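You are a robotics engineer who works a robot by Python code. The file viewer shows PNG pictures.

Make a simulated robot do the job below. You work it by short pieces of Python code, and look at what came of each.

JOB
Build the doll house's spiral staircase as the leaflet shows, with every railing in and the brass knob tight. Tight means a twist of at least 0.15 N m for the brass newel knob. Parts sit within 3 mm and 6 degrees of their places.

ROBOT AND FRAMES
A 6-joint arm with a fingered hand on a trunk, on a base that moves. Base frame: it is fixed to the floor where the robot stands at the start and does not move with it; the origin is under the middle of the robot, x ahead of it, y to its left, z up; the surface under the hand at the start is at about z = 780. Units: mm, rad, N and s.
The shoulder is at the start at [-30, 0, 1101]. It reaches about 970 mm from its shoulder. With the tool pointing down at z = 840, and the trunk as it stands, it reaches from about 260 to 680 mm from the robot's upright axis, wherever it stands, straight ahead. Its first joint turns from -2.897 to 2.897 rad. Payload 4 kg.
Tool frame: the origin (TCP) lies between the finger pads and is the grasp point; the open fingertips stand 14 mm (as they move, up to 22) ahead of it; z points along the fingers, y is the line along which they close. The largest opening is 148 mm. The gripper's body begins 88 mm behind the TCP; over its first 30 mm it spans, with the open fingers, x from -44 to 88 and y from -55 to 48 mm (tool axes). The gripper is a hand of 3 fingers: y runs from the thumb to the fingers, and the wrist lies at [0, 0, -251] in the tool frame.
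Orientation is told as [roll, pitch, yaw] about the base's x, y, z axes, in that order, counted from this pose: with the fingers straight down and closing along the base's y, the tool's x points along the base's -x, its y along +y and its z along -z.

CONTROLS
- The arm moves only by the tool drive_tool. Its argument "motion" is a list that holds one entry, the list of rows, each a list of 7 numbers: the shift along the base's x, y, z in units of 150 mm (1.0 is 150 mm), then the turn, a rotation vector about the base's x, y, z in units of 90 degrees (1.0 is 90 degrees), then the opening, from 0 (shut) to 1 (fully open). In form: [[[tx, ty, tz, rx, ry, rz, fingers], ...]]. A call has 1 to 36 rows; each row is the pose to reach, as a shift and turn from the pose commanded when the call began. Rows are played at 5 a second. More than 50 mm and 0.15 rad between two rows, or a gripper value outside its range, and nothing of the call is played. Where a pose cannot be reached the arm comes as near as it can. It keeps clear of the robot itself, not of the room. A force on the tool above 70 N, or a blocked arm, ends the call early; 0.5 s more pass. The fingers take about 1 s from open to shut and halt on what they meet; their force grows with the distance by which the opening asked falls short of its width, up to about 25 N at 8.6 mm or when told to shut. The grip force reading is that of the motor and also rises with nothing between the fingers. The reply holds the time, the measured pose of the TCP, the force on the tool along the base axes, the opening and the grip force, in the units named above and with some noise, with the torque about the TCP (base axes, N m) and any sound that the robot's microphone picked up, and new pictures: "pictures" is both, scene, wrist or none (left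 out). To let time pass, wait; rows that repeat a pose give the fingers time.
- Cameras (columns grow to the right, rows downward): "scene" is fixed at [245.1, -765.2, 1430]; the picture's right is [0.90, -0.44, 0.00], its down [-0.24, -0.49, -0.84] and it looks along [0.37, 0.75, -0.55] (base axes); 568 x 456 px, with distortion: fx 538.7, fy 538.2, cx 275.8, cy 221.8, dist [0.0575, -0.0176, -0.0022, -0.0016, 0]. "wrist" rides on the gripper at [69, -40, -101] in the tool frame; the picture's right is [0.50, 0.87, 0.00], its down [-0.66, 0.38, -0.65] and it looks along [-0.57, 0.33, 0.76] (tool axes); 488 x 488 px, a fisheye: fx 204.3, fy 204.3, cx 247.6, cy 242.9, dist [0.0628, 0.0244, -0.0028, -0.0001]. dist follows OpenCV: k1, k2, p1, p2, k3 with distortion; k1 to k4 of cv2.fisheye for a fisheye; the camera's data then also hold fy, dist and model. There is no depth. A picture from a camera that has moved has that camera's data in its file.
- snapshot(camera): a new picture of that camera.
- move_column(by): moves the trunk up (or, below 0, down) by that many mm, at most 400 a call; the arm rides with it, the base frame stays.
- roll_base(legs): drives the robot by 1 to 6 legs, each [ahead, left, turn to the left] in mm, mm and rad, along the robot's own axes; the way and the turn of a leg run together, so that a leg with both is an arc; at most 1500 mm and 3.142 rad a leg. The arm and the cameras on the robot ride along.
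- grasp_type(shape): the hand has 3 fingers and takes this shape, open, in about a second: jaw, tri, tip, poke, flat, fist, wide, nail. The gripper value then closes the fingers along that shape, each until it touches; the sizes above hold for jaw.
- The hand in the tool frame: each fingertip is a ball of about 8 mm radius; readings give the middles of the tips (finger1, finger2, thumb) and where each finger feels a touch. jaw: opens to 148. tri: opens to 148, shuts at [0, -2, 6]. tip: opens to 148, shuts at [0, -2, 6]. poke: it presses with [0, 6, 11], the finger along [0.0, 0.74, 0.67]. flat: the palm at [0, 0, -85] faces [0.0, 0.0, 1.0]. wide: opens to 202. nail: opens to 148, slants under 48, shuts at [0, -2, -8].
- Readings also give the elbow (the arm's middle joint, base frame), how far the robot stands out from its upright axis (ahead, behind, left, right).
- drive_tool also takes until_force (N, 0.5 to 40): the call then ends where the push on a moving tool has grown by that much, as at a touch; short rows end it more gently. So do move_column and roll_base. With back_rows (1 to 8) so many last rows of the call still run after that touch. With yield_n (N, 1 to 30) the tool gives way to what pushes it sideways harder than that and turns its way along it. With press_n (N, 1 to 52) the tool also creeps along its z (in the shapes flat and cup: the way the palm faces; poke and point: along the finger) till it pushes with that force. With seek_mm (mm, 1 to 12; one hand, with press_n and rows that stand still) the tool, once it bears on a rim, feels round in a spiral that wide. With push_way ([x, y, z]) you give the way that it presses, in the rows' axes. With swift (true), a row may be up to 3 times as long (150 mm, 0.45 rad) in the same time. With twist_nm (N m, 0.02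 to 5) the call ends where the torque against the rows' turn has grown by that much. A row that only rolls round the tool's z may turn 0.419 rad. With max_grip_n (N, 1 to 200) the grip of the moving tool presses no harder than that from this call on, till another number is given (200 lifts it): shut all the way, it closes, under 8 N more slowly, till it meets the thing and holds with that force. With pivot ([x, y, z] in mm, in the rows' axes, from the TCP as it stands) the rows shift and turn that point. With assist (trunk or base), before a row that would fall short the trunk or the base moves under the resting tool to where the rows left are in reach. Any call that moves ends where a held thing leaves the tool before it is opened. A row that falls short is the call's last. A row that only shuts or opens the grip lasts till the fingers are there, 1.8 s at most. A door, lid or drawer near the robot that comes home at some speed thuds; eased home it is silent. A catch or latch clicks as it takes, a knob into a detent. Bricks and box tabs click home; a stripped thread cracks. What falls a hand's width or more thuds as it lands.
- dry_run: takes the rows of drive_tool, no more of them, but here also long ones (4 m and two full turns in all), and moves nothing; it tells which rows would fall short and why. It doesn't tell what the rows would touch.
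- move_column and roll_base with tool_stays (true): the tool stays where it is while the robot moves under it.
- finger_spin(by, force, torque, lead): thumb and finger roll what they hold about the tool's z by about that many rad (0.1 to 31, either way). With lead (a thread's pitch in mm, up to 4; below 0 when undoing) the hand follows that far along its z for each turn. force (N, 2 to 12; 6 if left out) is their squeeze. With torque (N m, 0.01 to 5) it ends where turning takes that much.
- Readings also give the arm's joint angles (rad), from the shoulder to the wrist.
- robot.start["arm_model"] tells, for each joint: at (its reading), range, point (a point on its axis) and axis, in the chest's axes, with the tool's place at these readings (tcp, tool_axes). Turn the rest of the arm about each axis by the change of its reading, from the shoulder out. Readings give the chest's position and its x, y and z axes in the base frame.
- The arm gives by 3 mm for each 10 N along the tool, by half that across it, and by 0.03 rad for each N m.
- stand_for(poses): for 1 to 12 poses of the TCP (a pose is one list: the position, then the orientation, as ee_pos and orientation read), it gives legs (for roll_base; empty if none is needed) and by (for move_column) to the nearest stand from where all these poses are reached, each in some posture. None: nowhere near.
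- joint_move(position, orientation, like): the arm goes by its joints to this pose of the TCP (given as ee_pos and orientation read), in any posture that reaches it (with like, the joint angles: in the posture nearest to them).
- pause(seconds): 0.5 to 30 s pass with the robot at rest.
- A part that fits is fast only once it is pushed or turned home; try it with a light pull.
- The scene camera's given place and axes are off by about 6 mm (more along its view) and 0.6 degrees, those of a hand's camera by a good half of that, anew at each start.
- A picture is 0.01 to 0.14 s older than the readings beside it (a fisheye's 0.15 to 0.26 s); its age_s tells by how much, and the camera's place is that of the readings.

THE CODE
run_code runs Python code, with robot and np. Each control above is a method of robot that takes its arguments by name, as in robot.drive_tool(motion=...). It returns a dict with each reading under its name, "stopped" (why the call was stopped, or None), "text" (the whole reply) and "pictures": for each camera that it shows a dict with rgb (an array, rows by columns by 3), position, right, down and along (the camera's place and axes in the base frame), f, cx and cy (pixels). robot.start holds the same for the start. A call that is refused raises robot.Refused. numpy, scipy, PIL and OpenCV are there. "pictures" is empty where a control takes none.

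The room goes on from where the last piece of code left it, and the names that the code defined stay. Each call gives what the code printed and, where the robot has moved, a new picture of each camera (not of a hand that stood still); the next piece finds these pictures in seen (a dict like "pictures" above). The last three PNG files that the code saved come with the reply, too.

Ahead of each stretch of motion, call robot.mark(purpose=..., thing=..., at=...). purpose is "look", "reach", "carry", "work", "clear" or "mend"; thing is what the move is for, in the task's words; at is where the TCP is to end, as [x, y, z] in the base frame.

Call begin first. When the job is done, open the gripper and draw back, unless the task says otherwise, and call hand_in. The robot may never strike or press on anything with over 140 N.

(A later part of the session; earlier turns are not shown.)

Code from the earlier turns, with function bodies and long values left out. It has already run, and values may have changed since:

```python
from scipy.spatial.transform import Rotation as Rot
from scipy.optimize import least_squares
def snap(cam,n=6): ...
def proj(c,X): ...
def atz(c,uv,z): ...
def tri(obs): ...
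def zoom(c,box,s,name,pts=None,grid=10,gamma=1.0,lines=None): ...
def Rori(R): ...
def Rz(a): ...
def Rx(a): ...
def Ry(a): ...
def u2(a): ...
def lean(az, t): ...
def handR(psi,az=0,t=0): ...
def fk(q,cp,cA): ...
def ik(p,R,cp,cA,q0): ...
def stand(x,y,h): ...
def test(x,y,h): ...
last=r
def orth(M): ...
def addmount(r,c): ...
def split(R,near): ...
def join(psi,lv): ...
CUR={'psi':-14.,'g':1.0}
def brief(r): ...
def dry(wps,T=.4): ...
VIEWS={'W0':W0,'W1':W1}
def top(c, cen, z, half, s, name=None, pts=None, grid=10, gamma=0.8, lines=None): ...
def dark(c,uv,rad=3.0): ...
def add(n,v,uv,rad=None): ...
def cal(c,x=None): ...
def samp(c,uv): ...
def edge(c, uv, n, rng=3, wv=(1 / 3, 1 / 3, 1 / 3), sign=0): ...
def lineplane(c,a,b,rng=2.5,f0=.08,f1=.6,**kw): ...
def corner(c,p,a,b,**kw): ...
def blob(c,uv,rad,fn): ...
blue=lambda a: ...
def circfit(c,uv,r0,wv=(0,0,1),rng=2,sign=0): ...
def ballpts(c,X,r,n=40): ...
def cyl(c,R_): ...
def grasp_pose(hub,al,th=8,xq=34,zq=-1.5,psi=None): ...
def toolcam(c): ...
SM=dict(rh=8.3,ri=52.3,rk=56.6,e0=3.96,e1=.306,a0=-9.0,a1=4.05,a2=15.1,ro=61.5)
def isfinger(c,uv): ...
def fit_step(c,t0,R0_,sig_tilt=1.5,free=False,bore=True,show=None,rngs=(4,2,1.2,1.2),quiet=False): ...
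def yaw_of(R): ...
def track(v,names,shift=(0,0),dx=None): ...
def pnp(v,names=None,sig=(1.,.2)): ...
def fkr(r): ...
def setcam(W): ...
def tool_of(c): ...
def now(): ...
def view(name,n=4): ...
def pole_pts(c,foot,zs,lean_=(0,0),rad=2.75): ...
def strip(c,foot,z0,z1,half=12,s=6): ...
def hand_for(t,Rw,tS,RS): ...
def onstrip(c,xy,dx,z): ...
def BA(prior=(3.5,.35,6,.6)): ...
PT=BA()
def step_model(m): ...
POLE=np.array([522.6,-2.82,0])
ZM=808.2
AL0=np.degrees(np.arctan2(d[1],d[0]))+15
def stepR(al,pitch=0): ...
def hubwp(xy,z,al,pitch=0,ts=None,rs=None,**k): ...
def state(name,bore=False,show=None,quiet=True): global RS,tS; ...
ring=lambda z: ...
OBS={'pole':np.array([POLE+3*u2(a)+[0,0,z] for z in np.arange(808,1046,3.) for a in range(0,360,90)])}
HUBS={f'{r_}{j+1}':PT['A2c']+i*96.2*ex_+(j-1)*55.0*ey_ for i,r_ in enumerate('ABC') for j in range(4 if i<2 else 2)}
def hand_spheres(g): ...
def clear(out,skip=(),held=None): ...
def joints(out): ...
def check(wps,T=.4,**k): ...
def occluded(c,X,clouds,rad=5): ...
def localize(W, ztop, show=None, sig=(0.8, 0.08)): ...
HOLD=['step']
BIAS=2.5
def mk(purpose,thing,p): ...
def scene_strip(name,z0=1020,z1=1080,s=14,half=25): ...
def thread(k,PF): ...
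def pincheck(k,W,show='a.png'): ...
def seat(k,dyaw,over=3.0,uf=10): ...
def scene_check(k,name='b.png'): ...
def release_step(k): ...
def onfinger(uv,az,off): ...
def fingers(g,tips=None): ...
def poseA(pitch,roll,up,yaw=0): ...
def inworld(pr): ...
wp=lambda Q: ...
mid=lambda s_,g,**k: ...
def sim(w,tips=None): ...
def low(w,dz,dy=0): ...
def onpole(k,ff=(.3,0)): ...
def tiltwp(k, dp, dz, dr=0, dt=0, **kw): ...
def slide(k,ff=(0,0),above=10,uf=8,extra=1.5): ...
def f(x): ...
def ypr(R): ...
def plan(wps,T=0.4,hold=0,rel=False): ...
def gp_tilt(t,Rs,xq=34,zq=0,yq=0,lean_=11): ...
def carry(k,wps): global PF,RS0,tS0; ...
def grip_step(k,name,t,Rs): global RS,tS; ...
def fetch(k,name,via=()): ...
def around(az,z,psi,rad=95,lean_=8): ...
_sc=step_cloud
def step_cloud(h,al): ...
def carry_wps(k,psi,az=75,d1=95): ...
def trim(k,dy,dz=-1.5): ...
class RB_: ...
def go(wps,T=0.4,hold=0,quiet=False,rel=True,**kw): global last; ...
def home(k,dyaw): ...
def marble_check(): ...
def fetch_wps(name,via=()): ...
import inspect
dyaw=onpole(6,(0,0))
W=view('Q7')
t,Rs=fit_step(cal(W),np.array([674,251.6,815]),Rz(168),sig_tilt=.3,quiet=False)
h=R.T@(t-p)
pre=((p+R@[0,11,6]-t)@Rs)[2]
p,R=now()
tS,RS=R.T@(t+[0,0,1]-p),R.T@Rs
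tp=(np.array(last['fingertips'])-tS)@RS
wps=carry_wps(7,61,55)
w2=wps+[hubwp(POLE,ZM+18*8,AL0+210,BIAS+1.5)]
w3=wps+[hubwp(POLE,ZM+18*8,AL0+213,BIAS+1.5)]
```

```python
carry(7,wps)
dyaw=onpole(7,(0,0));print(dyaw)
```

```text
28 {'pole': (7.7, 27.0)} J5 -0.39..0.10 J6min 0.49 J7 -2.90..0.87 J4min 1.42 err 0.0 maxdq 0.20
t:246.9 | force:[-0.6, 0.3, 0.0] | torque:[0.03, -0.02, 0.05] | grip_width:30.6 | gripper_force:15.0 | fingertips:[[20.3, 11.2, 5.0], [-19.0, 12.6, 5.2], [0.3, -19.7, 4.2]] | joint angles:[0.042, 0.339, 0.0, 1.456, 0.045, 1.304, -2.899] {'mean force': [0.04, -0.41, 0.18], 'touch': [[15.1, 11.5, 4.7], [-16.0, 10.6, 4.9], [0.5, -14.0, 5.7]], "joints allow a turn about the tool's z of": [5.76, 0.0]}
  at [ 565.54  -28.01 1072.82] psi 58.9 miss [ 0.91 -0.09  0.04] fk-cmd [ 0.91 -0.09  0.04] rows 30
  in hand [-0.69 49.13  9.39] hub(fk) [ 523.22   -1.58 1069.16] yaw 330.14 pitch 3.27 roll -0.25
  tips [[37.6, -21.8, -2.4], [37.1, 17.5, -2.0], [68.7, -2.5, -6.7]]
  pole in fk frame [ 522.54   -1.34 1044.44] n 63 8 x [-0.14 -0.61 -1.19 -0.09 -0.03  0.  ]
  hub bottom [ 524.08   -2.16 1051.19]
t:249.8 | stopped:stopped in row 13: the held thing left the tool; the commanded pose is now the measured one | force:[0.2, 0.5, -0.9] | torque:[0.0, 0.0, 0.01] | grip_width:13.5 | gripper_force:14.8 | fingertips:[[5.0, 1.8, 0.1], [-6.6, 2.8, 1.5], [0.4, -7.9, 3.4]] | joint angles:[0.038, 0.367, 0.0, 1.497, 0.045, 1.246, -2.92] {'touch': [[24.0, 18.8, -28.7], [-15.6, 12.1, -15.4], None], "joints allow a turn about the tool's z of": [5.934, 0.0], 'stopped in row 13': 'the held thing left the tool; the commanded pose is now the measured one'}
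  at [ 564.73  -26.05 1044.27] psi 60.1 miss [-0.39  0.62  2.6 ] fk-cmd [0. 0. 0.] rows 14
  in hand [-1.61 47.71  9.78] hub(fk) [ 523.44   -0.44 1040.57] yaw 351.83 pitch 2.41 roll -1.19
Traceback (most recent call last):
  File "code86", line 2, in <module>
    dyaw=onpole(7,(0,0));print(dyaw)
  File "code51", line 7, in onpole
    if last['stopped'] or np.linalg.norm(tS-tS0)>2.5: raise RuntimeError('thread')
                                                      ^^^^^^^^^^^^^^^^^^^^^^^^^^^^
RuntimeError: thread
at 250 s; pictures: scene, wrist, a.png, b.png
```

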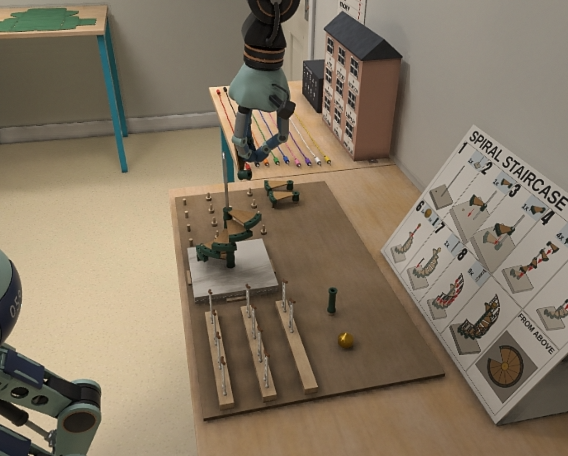

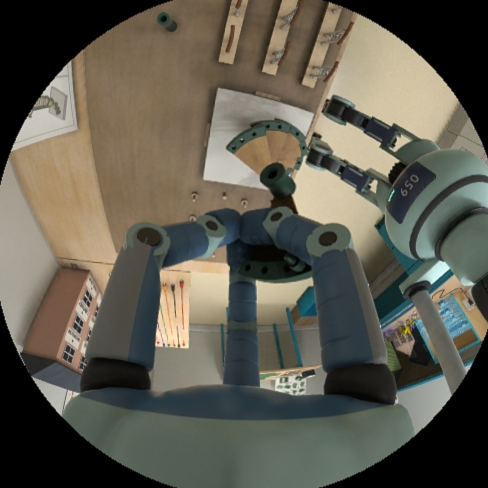

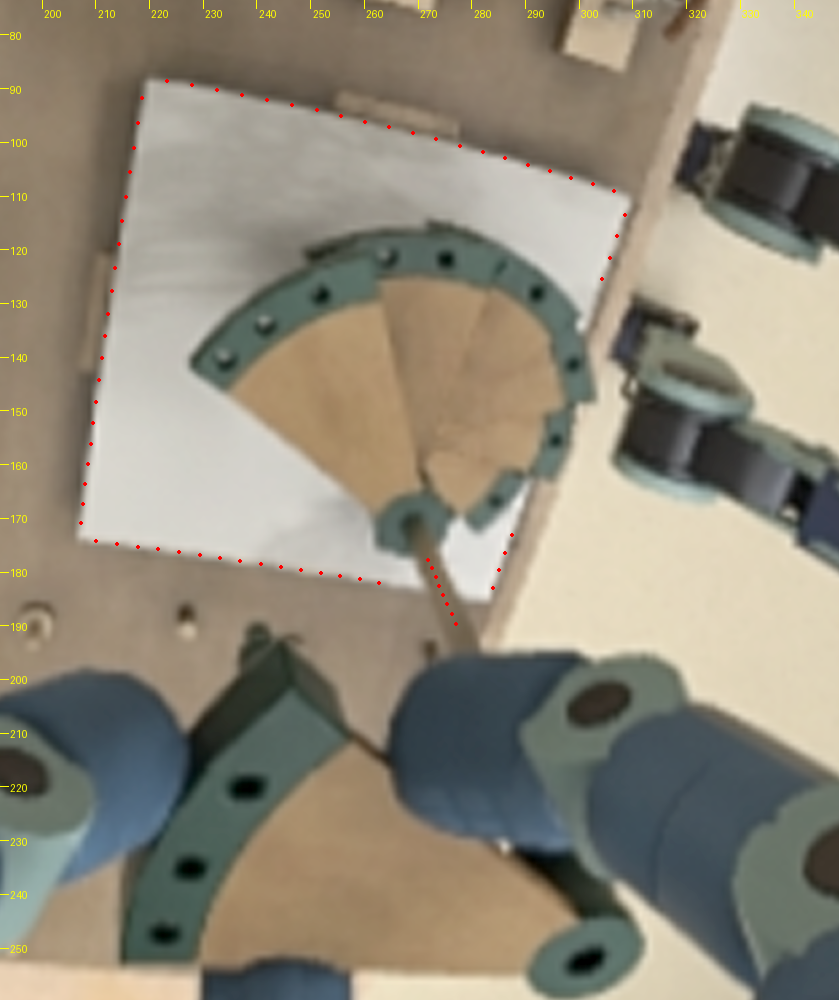

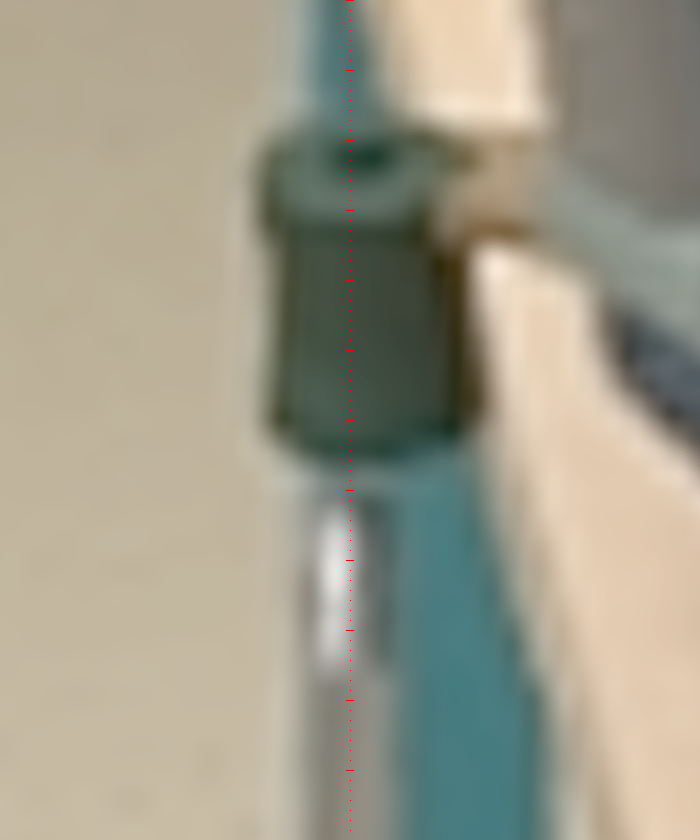

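```python
W=view('M7',8);zoom(W,(200,140,340,310),6.5,'a.png',gamma=.55)
S=snap('scene',10);zoom(S,(205,100,305,200),10,'b.png',gamma=.6)
print(last['text']);print(now())
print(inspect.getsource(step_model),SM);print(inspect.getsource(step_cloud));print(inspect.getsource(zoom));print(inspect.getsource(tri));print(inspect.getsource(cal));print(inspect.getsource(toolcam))
```

```text
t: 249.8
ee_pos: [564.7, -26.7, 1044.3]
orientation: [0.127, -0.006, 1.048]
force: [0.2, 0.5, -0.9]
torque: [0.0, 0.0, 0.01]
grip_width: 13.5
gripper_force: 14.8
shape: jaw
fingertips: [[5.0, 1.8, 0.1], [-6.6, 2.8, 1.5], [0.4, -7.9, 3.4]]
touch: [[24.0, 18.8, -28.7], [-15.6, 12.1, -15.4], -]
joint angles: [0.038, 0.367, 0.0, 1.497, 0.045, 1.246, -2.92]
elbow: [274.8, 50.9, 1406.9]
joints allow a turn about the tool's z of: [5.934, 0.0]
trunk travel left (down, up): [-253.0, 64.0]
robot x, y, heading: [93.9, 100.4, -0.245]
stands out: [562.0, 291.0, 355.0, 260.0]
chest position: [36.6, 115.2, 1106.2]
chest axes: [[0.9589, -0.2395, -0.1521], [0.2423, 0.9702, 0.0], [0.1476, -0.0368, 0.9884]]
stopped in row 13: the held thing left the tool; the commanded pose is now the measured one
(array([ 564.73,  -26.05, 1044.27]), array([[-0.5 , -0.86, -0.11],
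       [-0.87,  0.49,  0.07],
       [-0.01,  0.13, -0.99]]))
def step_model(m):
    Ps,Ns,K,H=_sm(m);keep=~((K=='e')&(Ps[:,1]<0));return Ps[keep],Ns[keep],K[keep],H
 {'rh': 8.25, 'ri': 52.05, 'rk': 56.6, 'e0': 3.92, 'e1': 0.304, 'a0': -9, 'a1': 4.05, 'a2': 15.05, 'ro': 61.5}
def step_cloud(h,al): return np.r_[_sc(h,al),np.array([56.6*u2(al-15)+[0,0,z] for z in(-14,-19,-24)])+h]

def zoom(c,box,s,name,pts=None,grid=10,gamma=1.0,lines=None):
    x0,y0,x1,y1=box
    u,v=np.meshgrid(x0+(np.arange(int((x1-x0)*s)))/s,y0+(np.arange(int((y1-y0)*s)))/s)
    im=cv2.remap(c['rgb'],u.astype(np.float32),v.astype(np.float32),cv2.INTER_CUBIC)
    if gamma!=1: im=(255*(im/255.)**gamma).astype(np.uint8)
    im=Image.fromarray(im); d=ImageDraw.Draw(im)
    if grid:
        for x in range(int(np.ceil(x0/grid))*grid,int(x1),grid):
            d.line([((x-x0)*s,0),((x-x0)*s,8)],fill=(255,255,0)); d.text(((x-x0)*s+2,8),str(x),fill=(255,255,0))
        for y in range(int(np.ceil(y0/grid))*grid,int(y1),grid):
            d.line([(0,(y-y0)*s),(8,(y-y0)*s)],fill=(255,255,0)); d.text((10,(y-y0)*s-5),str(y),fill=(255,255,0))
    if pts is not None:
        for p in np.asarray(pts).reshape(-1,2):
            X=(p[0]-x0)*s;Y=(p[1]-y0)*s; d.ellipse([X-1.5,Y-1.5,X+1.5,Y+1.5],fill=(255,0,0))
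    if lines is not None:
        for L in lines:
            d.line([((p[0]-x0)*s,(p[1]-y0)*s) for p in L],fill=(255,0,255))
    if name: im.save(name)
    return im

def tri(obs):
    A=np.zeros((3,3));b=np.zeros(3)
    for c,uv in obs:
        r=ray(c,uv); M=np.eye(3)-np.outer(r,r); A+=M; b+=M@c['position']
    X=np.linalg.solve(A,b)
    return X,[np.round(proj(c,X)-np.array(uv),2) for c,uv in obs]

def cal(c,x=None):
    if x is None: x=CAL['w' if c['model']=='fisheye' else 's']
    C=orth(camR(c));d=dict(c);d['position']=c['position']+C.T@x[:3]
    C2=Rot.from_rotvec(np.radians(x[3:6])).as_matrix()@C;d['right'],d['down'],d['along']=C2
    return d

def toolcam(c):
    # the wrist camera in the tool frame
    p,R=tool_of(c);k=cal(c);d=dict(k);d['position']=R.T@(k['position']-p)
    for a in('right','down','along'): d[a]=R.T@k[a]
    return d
at 253 s; pictures: a.png, b.png
```

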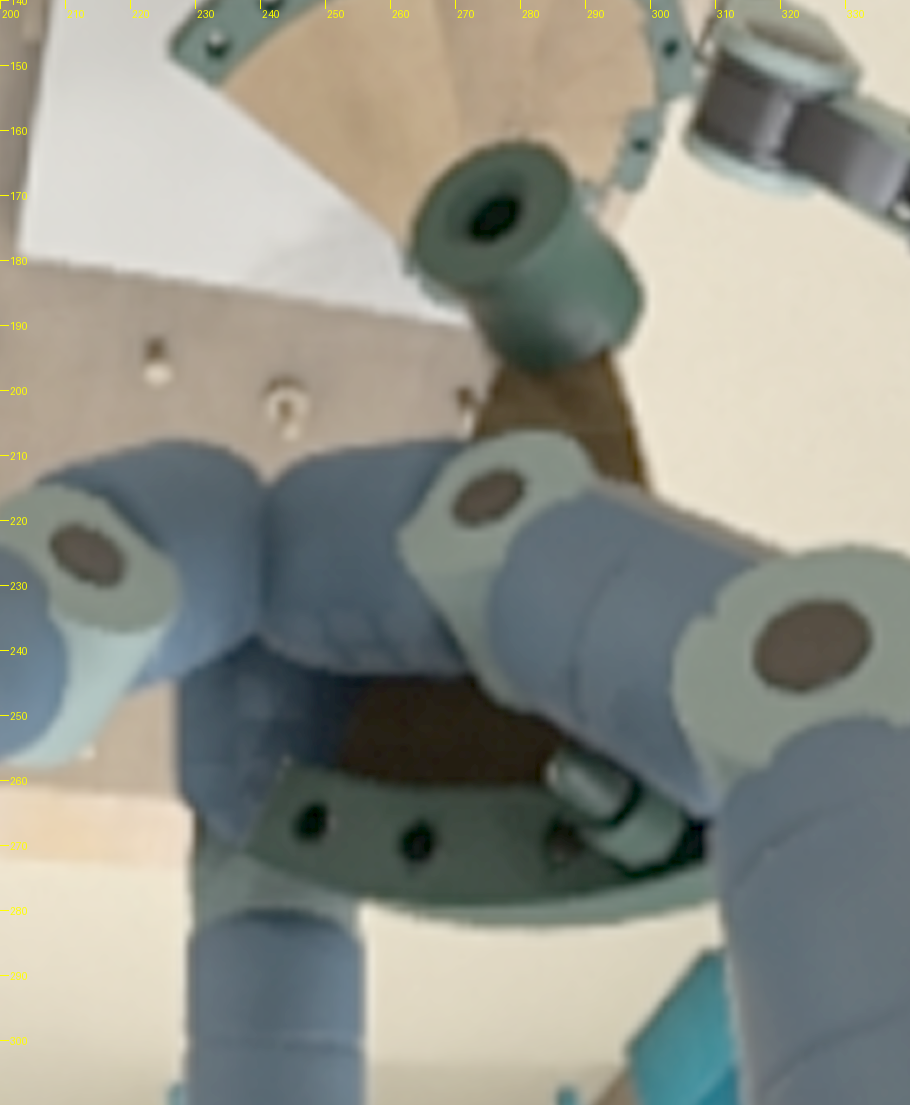

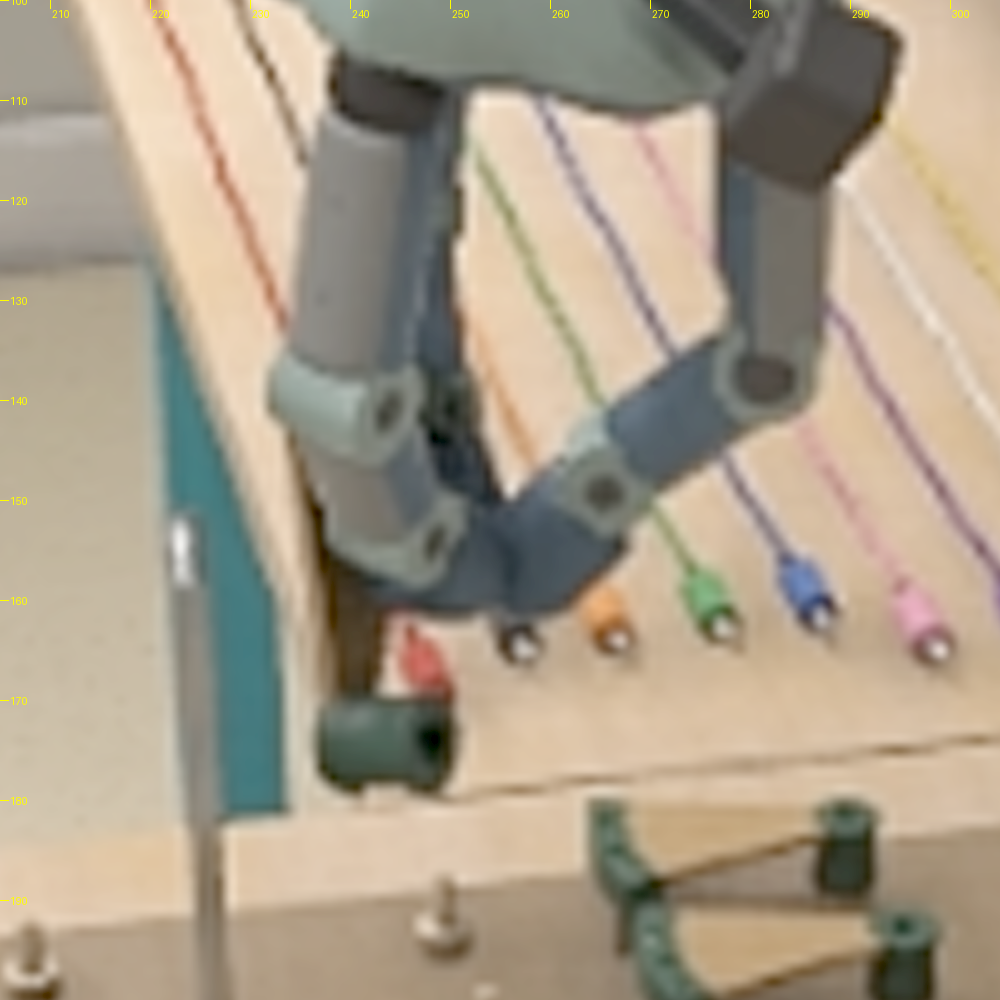

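```python
ct=toolcam(W);cs=cal(S);p,R=now()
Pm=np.array([[0,0,-18],56.6*u2(15.05)+[0,0,-9],56.6*u2(4.05)+[0,0,-9],56.6*u2(-9)+[0,0,-9],56.6*u2(-15)+[0,0,-24]])
uvm=np.array([[275.7,173.3],[248,266.5],[264.3,269.5],[286,269],[286.5,258.5]])
def pnp(x):
    Rr=Rot.from_rotvec(x[3:]).as_matrix()
    return np.r_[((proj(ct,x[:3]+Pm@Rr.T)-uvm)*np.array([1,1,1,.5,.5])[:,None]).ravel(),.7*(proj(cs,p+R@(x[:3]+Rr@Pm[0]))-[248.3,174]).ravel()]
Rg=np.array([[0,0,-1],[-1,0,0],[0,1,0]]).T;print(np.linalg.det(Rg))
s=least_squares(pnp,np.r_[0,25,30,Rot.from_matrix(Rg).as_rotvec()]);print(s.x,s.fun)
tH,RH=s.x[:3],Rot.from_rotvec(s.x[3:]).as_matrix();print(tH,RH)
cl=step_cloud(np.zeros(3),0)@RH.T+tH
zoom(W,(200,140,340,310),6.5,'a.png',gamma=.55,pts=proj(ct,cl))
zoom(S,(205,100,305,200),10,'b.png',gamma=.6,pts=proj(cs,p+cl@R.T))
tc=np.array([[24.0, 18.8, -28.7], [-15.6, 12.1, -15.4]]);print((tc-tH)@RH,(np.array(last['fingertips'])-tH)@RH)
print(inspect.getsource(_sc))
import matplotlib
```

```text
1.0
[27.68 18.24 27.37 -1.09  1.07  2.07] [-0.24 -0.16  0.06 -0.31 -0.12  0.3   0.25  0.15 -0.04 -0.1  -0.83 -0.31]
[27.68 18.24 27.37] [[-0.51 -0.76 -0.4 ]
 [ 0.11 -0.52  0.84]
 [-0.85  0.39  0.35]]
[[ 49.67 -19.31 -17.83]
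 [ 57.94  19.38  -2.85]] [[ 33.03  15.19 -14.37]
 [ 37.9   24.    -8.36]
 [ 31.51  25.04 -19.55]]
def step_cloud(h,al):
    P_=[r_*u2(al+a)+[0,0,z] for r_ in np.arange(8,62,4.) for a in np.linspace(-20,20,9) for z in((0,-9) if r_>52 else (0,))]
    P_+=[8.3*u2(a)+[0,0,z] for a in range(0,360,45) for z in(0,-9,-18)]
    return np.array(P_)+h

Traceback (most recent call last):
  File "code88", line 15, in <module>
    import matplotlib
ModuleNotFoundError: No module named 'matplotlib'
at 253 s; pictures: a.png, b.png
```

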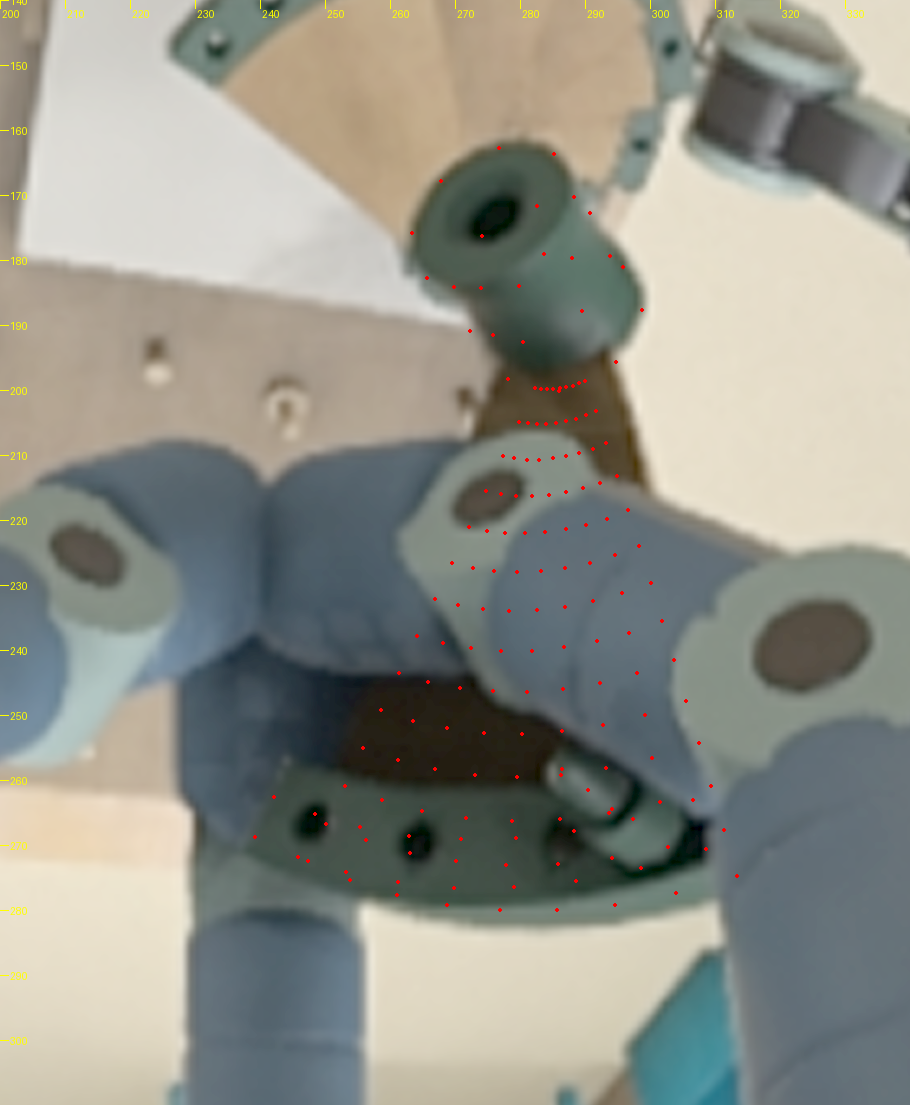

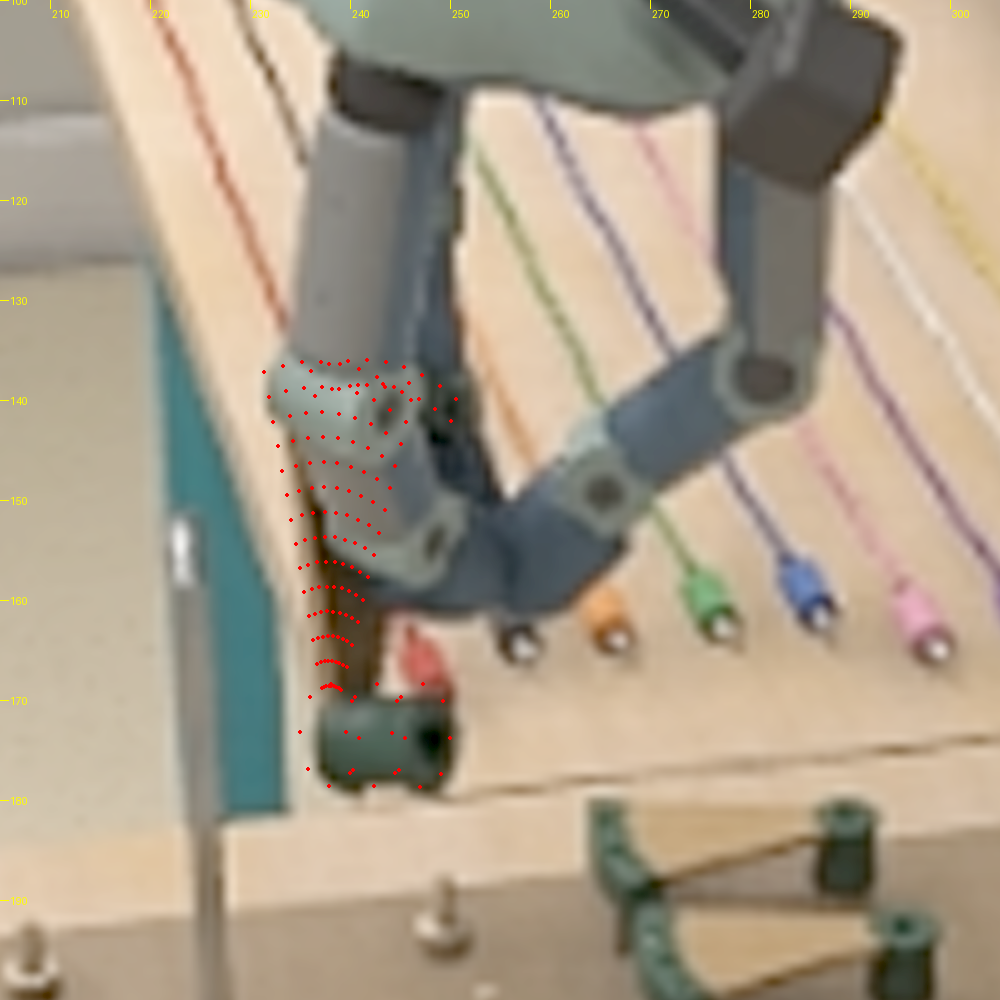

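```python
print(list(VIEWS)); print({k_:np.round(v,1).tolist() for k_,v in PT.items()}); print(HUBS)
for u in [(327,181),(445,376),(175,197),(203,417)]: print(atz(cs,u,790))
for n_ in VIEWS:
    if n_.endswith('3') or '3' in n_:
        v=VIEWS[n_]
        if 'tR' in v: print(n_,v['tp'],np.round(split(v['tR'],-100)[0],1),np.degrees(split(v['tR'],-100)[1]).round(1))
```

```text
['W0', 'W1', 'W2', 'W3', 'S0', 'W4', 'W5', 'W6', 'W7', 'W8', 'W9', 'W10', 'W11', 'W12', 'W13', 'W14', 'W15', 'G1', 'T1', 'U1', 'V1', 'X1', 'P2', 'G2', 'T2', 'M0', 'M1', 'M2', 'M3', 'M4', 'U2', 'V2', 'X2', 'P3', 'G3', 'T3', 'M5', 'M6', 'M7', 'M8', 'M9', 'G3b', 'U3', 'V3', 'X3', 'P4', 'Q4', 'G4', 'T4', 'U4', 'V4', 'X4', 'Y4', 'P5', 'P5b', 'Q5', 'G5', 'T5', 'U5', 'V5', 'X5', 'Z5', 'P6', 'Q6', 'G6', 'T6', 'U6', 'V6', 'X6', 'Z6', 'P7', 'Q7', 'G7', 'T7', 'U7']
{'A1h0': [488.0, 136.0, 815.1], 'A1h1': [484.4, 123.7, 815.2], 'A1h2': [483.7, 112.9, 815.2], 'A2h0': [500.7, 189.3, 815.1], 'A2h1': [497.2, 176.9, 815.1], 'A2h2': [496.4, 166.1, 815.2], 'A2c': [553.0, 167.9, 815.0], 'A3h1': [509.6, 230.1, 815.2], 'A3h2': [508.9, 219.3, 815.2], 'A3c': [565.4, 220.8, 815.1], 'B2h0': [595.4, 167.1, 815.2], 'B2h1': [592.0, 154.6, 815.1], 'B2c': [647.8, 145.5, 815.1], 'B3h0': [608.0, 220.3, 815.1], 'B3h1': [604.5, 207.9, 815.1], 'B3h2': [603.7, 197.1, 815.2], 'B3c': [660.3, 198.8, 815.1], 'sock': [506.6, 51.6, 808.2], 'm0': [431.5, -59.0, 808.2], 'm1': [578.9, -94.0, 808.1], 'm2': [613.6, 53.7, 808.2], 'm3': [466.6, 88.2, 808.2], 'A1c': [540.4, 114.5, 815.1], 'B1c': [635.4, 92.5, 815.1], 'B4c': [672.9, 252.0, 815.1], 'C1c': [755.3, 176.5, 815.1], 'C2c': [767.6, 229.9, 815.2], 'k00': [392.7, -285.7, 803.1], 'k01': [411.8, -290.8, 803.1], 'k03': [437.4, -97.1, 803.1], 'k10': [453.0, -299.8, 803.1], 'k11': [472.2, -304.8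, 803.0], 'k13': [497.6, -111.3, 803.1], 'k20': [512.7, -313.8, 803.1], 'k21': [532.1, -318.6, 803.0], 'k23': [557.3, -125.3, 803.1], 'k22': [576.0, -129.5, 803.1], 'kknob': [620.3, -254.9, 799.1], 'tip': [522.6, -2.9, 1042.0]}
{'A1': array([540.39, 114.51, 815.  ]), 'A2': array([552.97, 167.86, 815.  ]), 'A3': array([565.37, 220.84, 815.  ]), 'A4': array([578.55, 274.84, 815.01]), 'B1': array([635.41,  92.54, 815.  ]), 'B2': array([647.78, 145.48, 815.  ]), 'B3': array([660.33, 198.83, 815.  ]), 'B4': array([672.88, 252.  , 815.  ]), 'C1': array([755.31, 176.52, 815.  ]), 'C2': array([767.6 , 229.87, 815.  ])}
[872.68 230.63 790.  ]
[ 721.56 -376.41  790.  ]
[512.02 319.01 790.  ]
[ 367.86 -285.87  790.  ]
W3 [484.22 128.06 874.78] -104.1 [-2.2 -7.7  0. ]
W13 [499.13  37.79 831.83] -149.8 [-1.8 -1.1  0. ]
M3 [519.86 240.92 811.75] -116.5 [13.9  1.8 -0. ]
P3 [530.89 285.54 835.3 ] -103.5 [ -2.6 -10.9   0. ]
G3 [534.29 286.36 819.  ] -103.4 [ -2.7 -10.8   0. ]
T3 [ 481.61  -29.88 1072.54] -58.5 [ 2.8 -5.4  0. ]
G3b [532.13 244.36 808.64] -91.0 [ 21.7 -12.3   0. ]
U3 [ 482.31  -29.3  1043.01] -58.9 [ 2.7 -5.8  0. ]
V3 [481.11 -28.33 893.55] -59.0 [ 2.  -4.7  0. ]
X3 [481.41 -29.04 879.97] -58.5 [ 2.1 -4.7  0. ]
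at 253 s; pictures: none, as the robot has not moved
```

```python
PA=np.array([24.0,18.8,-28.7]);PB=np.array([-15.6,12.1,-15.4]);PC=(PA+PB)/2;pa=(PB-PA)/np.linalg.norm(PB-PA)
u0=np.array([0,0,-1.])+pa[2]*pa;u0/=np.linalg.norm(u0);e0=np.cross(u0,pa);e0*=np.sign(e0[1])
FALL=180.
def pinchR(gam):
    u=np.cos(np.radians(gam))*u0+np.sin(np.radians(gam))*e0;e=np.cos(np.radians(gam))*e0-np.sin(np.radians(gam))*u0
    T_=np.array([e,np.cross(u,e),u]).T;Wd=np.array([u2(FALL+180),np.cross([0,0,1],u2(FALL+180)),[0,0,1]]).T
    return Wd@T_.T
ring=np.array([8.25*u2(a)+[0,0,z] for a in range(0,360,5) for z in(-18,0)])
def swung(beta):
    Q=Rot.from_rotvec(pa*np.radians(beta)).as_matrix();return PC+Q@(tH-PC),Q@RH
def lowhand(R,g,tips=None):
    F=fingers(g,tips).reshape(-1,3)@R.T;return min(F[:,2].min()-9.5,(R@[74,-43,-107])[2]-22)
tipsH=np.array(last['fingertips'])
for gam,beta in[(38,0),(38,10),(38,-10),(25,30),(25,-30),(12,55),(12,-55)]:
    R_=pinchR(gam);t_,Q_=swung(beta);P_=(ring@Q_.T+t_)@R_.T;i=P_[:,2].argmin();Rw=R_@Q_
    print(gam,beta,'psi,lean',np.round(split(R_,-90)[0]),np.degrees(split(R_,-90)[1]).round(),'low',P_[i].round(1),'pinch',(R_@PC).round(1),'hand low',round(lowhand(R_,0,tipsH),1),round(lowhand(R_,60),1),'n',Rw[:,2].round(2),'x',Rw[:,0].round(2))
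```

```text
38 0 psi,lean -87.0 [-20. -37.   0.] low [ 19.5  25.5 -33.8] pinch [-0.1 13.3 23.8] hand low -15.8 -33.0 n [ 0.87 -0.35  0.35] x [-0.44 -0.2   0.88]
38 10 psi,lean -87.0 [-20. -37.   0.] low [ 29.   24.8 -29.6] pinch [-0.1 13.3 23.8] hand low -15.8 -33.0 n [ 0.79 -0.35  0.5 ] x [-0.58 -0.2   0.79]
38 -10 psi,lean -87.0 [-20. -37.   0.] low [  9.5  26.2 -36.4] pinch [-0.1 13.3 23.8] hand low -15.8 -33.0 n [ 0.91 -0.35  0.2 ] x [-0.28 -0.2   0.94]
25 30 psi,lean -84.0 [-19. -24.   0.] low [ 40.3  24.2 -26.2] pinch [ 5.2 13.3 23.2] hand low -14.0 -25.6 n [ 0.72 -0.35  0.59] x [-0.68 -0.2   0.71]
25 -30 psi,lean -84.0 [-19. -24.   0.] low [ -3.2  21.1 -38.6] pinch [ 5.2 13.3 23.2] hand low -14.0 -25.6 n [ 0.87 -0.35 -0.33] x [ 0.28 -0.2   0.94]
12 55 psi,lean -82.0 [-18. -12.   0.] low [ 54.5  23.6 -19.6] pinch [10.3 13.3 21.4] hand low -12.0 -20.3 n [ 0.59 -0.35  0.73] x [-0.81 -0.2   0.55]
12 -55 psi,lean -82.0 [-18. -12.   0.] low [-32.8  24.3 -22.5] pinch [10.3 13.3 21.4] hand low -12.0 -20.3 n [ 0.48 -0.35 -0.8 ] x [ 0.8  -0.2   0.57]
at 253 s; pictures: none, as the robot has not moved
```

```python
Hc=np.array([748,55,790.])
def layp(gam,beta,dz=0,**kw):
    R_=pinchR(gam);t_,Q_=swung(beta);P_=(ring@Q_.T+t_)@R_.T;i=P_[:,2].argmin()
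    return dict(p=Hc-P_[i]+[0,0,dz],R=R_,psi=-85,**kw)
p,R=now();CUR['g']=0
wps=[dict(p=p+[45,-5,2],v=70),dict(p=np.array([675,-15,1000.]),R=handR(5,0,0),psi=5,v=110,w=.5),dict(p=np.array([722,20,915.]),R=handR(-62,150,14),psi=-62,v=110,w=.5),layp(38,0,40,v=110,w=.5),layp(38,0,7,v=45)]
check(wps,held=cl);dry(wps)
check(wps+[layp(25,28),layp(12,52)],held=cl)
```

```text
rows 38 {} J5 -2.02..0.04 J6min 0.31 J7 -2.92..1.85 J4min 1.19 err 0.0 maxdq 0.49
Traceback (most recent call last):
  File "code91", line 7, in <module>
    check(wps,held=cl);dry(wps)
                       ~~~^^^^^
  File "code8", line 54, in dry
    rows,out=plan(wps,T);print(len(rows),robot.dry_run(motion=[rows])['text'])
                                         ~~~~~~~~~~~~~^^^^^^^^^^^^^^^
Refused: the rows must be a list of 1 to 36 entries
at 253 s; pictures: none, as the robot has not moved
```

```python
def jpath(wps):
    rows,out=plan(wps);q=np.array(last['joint angles']);Q=[]
    for o in out: q,e=ik(o[:3],join(o[3],o[4:7]),np.array(last['chest position']),orth(np.array(last['chest axes'])),q);Q.append(np.r_[q,e])
    return np.array(Q),out
for FALL in(120,140,160,180,230,250):
  for Hc in(np.array([748,55,790.]),np.array([700,0,790.])):
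    ps=FALL-265
    L=lambda g,b,dz=0,**kw:dict(layp(g,b,dz,**kw),psi=ps)
    wps=[dict(p=p+[45,-5,2],v=70),dict(p=np.array([675,-15,1000.]),R=handR(5,0,0),psi=5,v=110,w=.5),dict(p=Hc+[-26,-35,125],R=handR(ps+23,FALL-30,14),psi=ps+23,v=110,w=.5),L(38,0,40,v=110,w=.5),L(38,0,7,v=45)]
    Q,out=jpath(wps);Q2,o2=jpath(wps+[L(25,28),L(12,52)])
    Rg=lean(FALL+90,24)@handR(FALL+90,FALL,14);pg=Hc+48*u2(FALL)+[0,0,19]
    Q3,o3=jpath(wps+[L(25,28),L(12,52),dict(p=pg,R=Rg,psi=ps)])
    print(FALL,Hc,'lay',Q[-1,4:7].round(2),'J6min %.2f dq %.2f'%(np.abs(Q[:,5]).min(),np.abs(np.diff(Q[:,:7],axis=0)).max()),'end',Q2[-1,4:7].round(2),'regrasp',Q3[-1,3:8].round(2),clear(o3))
```

```text
120 [748.  55. 790.] lay [-0.85  1.2   1.62] J6min 1.10 dq 0.15 end [-0.38  1.27  1.16] regrasp [ 1.64 -0.32  0.11  1.38  0.  ] {}
120 [700.   0. 790.] lay [-0.95  1.04  1.73] J6min 0.95 dq 0.17 end [-0.42  1.08  1.17] regrasp [ 1.82  1.6   0.03 -0.63  0.  ] {'pole': (-4.0, 56.0)}
140 [748.  55. 790.] lay [-1.1   0.88  1.6 ] J6min 0.85 dq 0.20 end [-0.5   1.03  0.94] regrasp [ 1.65  0.93  0.22 -0.25  0.  ] {}
140 [700.   0. 790.] lay [-1.26  0.77  1.75] J6min 0.72 dq 0.23 end [-0.56  0.87  0.95] regrasp [ 1.81  1.31  0.25 -0.73  0.  ] {'pole': (-34.3, 52.0), 's6': (20.5, 52.0)}
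160 [748.  55. 790.] lay [-1.46  0.61  1.65] J6min 0.58 dq 0.28 end [-0.6  0.8  0.7] regrasp [ 1.58  0.9   0.46 -0.59  0.  ] {'pole': (24.4, 49.0)}
160 [700.   0. 790.] lay [-1.73  0.55  1.87] J6min 0.46 dq 0.34 end [-0.68  0.66  0.72] regrasp [ 1.71  1.04  0.48 -0.84  0.  ] {'pole': (-7.0, 46.8), 's6': (5.7, 49.0)}
180 [748.  55. 790.] lay [-2.02  0.38  1.85] J6min 0.31 dq 0.49 end [-0.67  0.6   0.4 ] regrasp [ 1.41  0.75  0.72 -0.78  0.  ] {}
180 [700.   0. 790.] lay [-2.41  0.39  2.17] J6min 0.21 dq 0.67 end [-0.77  0.46  0.44] regrasp [ 1.54  0.8   0.72 -0.96  0.  ] {'pole': (-8.2, 31.5), 's6': (13.4, 42.8)}
230 [748.  55. 790.] lay [ 1.62  0.41 -2.69] J6min 0.39 dq 0.29 end [-0.    0.33 -1.17] regrasp [ 0.41  0.4   1.55 -1.17  0.  ] {'pole': (20.5, 26.5)}
230 [700.   0. 790.] lay [ 1.66  0.5  -2.84] J6min 0.45 dq 0.25 end [ 0.23  0.25 -1.5 ] regrasp [ 0.8   0.39  1.39 -1.34  0.  ] {'pole': (16.8, 29.4), 's5': (3.2, 21.8), 's6': (-17.1, 21.6)}
250 [748.  55. 790.] lay [ 1.16  0.69 -2.52] J6min 0.69 dq 0.15 end [ 0.35  0.46 -1.86] regrasp [ 0.21  0.29  1.66 -1.42 26.38] {}
250 [700.   0. 790.] lay [ 1.2   0.74 -2.67] J6min 0.72 dq 0.14 end [ 0.52  0.41 -2.13] regrasp [ 0.21  0.27  1.75 -1.51  7.5 ] {'rails': (22.1, 29.4)}
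at 253 s; pictures: none, as the robot has not moved
```

```python
FALL=165.;Hc=np.array([755,68,790.]);ps=FALL-265
L=lambda g,b,dz=0,**kw:dict(layp(g,b,dz,**kw),psi=ps)
wps=[dict(p=p+[45,-5,2],R=handR(45,330,5),psi=45,v=70,w=.5),dict(p=np.array([675,-12,1000.]),R=handR(-12,0,0),psi=-12,v=120,w=.6),dict(p=Hc+[-26,-38,125],R=handR(ps+25,FALL-30,16),psi=ps+25,v=120,w=.6),L(38,0,40,v=110,w=.55),L(38,0,8,v=50)]
check(wps,held=cl);dry(wps)
mk('mend','eighth step of the staircase',wps[-1]['p'])
rows,out=plan(wps,hold=2);assert len(rows)<=36
go(wps,hold=2,rel=False)
W=view('M7b',6);zoom(W,(200,140,340,310),6.5,'a.png',gamma=.55,pts=proj(toolcam(W),cl))
S=snap('scene',8);p,R=now();u=proj(cal(S),p);zoom(S,(u[0]-50,u[1]-50,u[0]+50,u[1]+50),10,'b.png',gamma=.6,pts=proj(cal(S),p+cl@R.T))
```

```text
rows 33 {} J5 -1.53..0.04 J6min 0.53 J7 -2.90..1.64 J4min 1.20 err 0.0 maxdq 0.32
33 every row is in reach
fingertips at the last pose, as now bent (base frame): [[734.0, 52.0, 830.0], [731.0, 42.0, 833.0], [725.0, 47.0, 825.0]]
t:262.3 | force:[-0.4, 0.2, 0.4] | torque:[0.01, 0.01, 0.04] | grip_width:10.3 | gripper_force:14.7 | fingertips:[[5.4, 3.0, 1.1], [-6.4, 3.2, 2.4], [-0.2, -6.9, 2.6]] | joint angles:[-0.34, 0.805, 0.0, 1.621, -1.534, 0.564, 1.651] {'mean force': [0.04, 0.2, 0.2], "joints allow a turn about the tool's z of": [1.222, -4.538]}
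  at [729.47  48.21 831.19] psi -101.9 miss [-0.07 -0.21 -0.65] fk-cmd [-0.07 -0.21 -0.65] rows 35
at 263 s; pictures: scene, wrist, a.png, b.png
```

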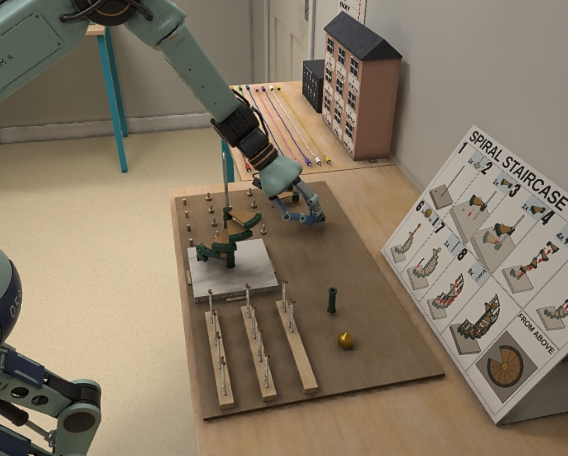

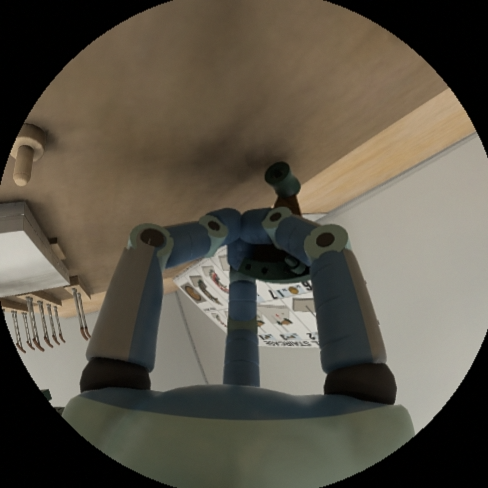

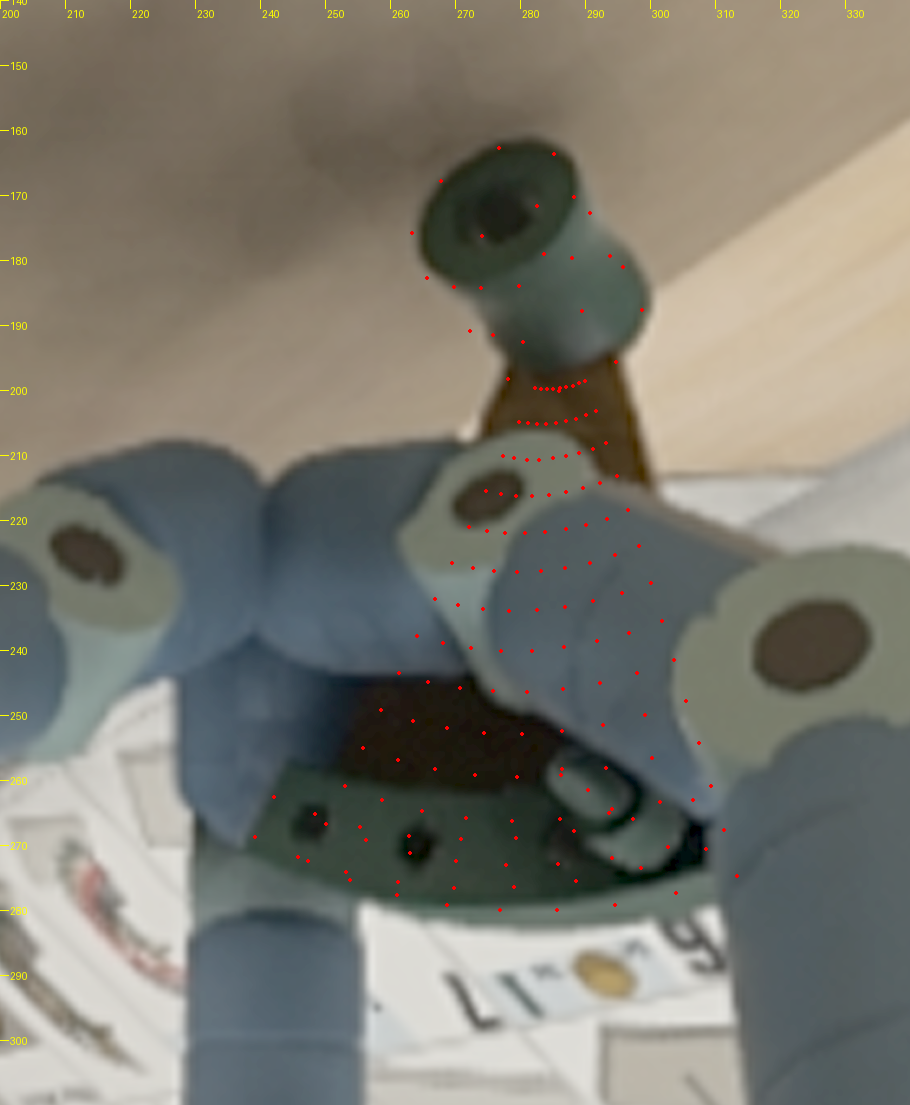

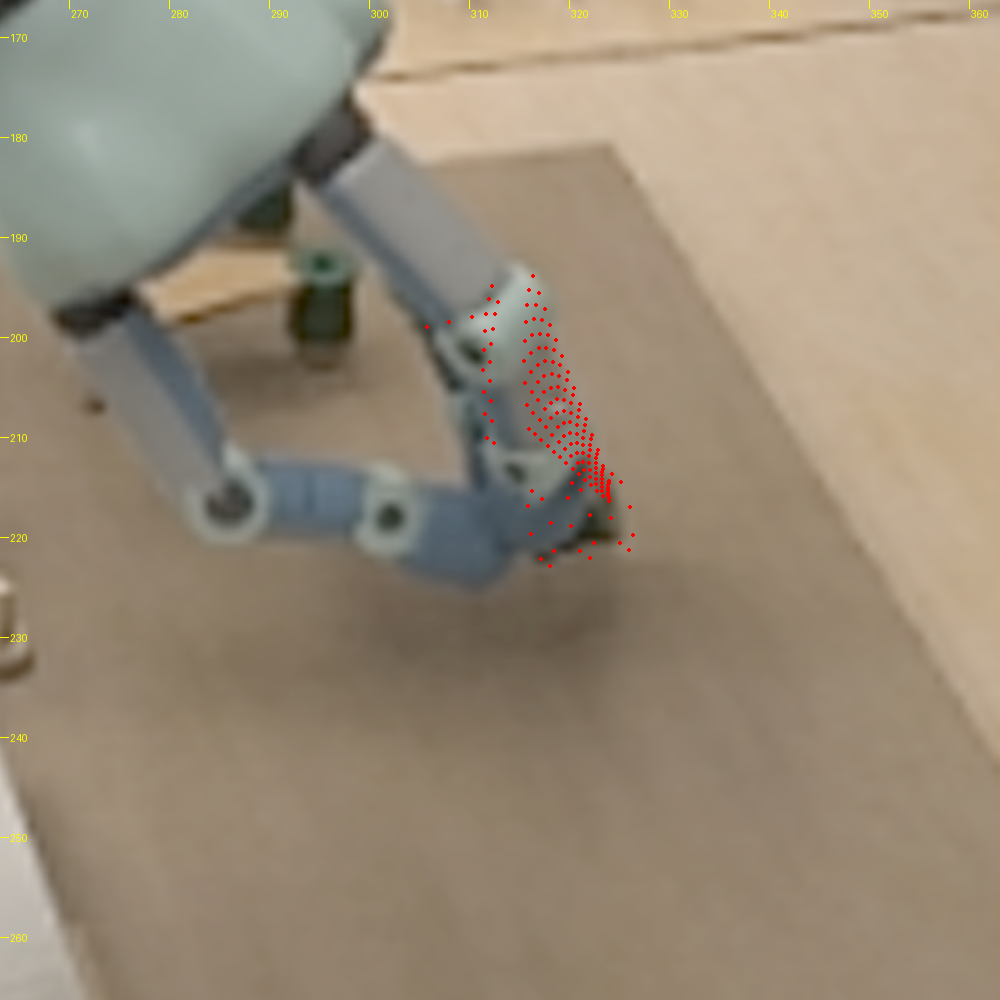

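```python
wps=[L(38,0,0,v=20),L(33,10,-1,v=20,w=.25),L(27,23,-1,v=20,w=.25),L(21,35,-1,v=20,w=.25)]
mk('mend','eighth step of the staircase',wps[-1]['p'])
go(wps,T=.2,hold=2,until_force=5)
W=view('M7c',6);t_,Q_=swung(35);c2=step_cloud(np.zeros(3),0)@Q_.T+t_
zoom(W,(200,140,380,320),5.5,'a.png',gamma=.55,pts=proj(toolcam(W),c2))
S=snap('scene',8);p,R=now();u=proj(cal(S),p);zoom(S,(u[0]-50,u[1]-50,u[0]+50,u[1]+50),10,'b.png',gamma=.6,pts=proj(cal(S),p+c2@R.T))
```

```text
t:265.6 | force:[0.5, -0.5, -0.4] | torque:[-0.01, 0.01, -0.02] | grip_width:0.0 | gripper_force:15.3 | fingertips:[[6.3, 3.7, 6.4], [-5.3, 4.2, 6.2], [-0.5, -5.1, 6.1]] | joint angles:[-0.321, 0.833, 0.0, 1.473, -0.867, 0.632, 0.925] {'mean force': [-0.04, 0.22, -0.11], "joints allow a turn about the tool's z of": [2.094, -3.84]}
  at [707.09  55.31 814.86] psi -99.0 miss [-0.36 -0.39 -0.15] fk-cmd [-0.41 -0.56 -0.67] rows 12
at 266 s; pictures: scene, wrist, a.png, b.png
```

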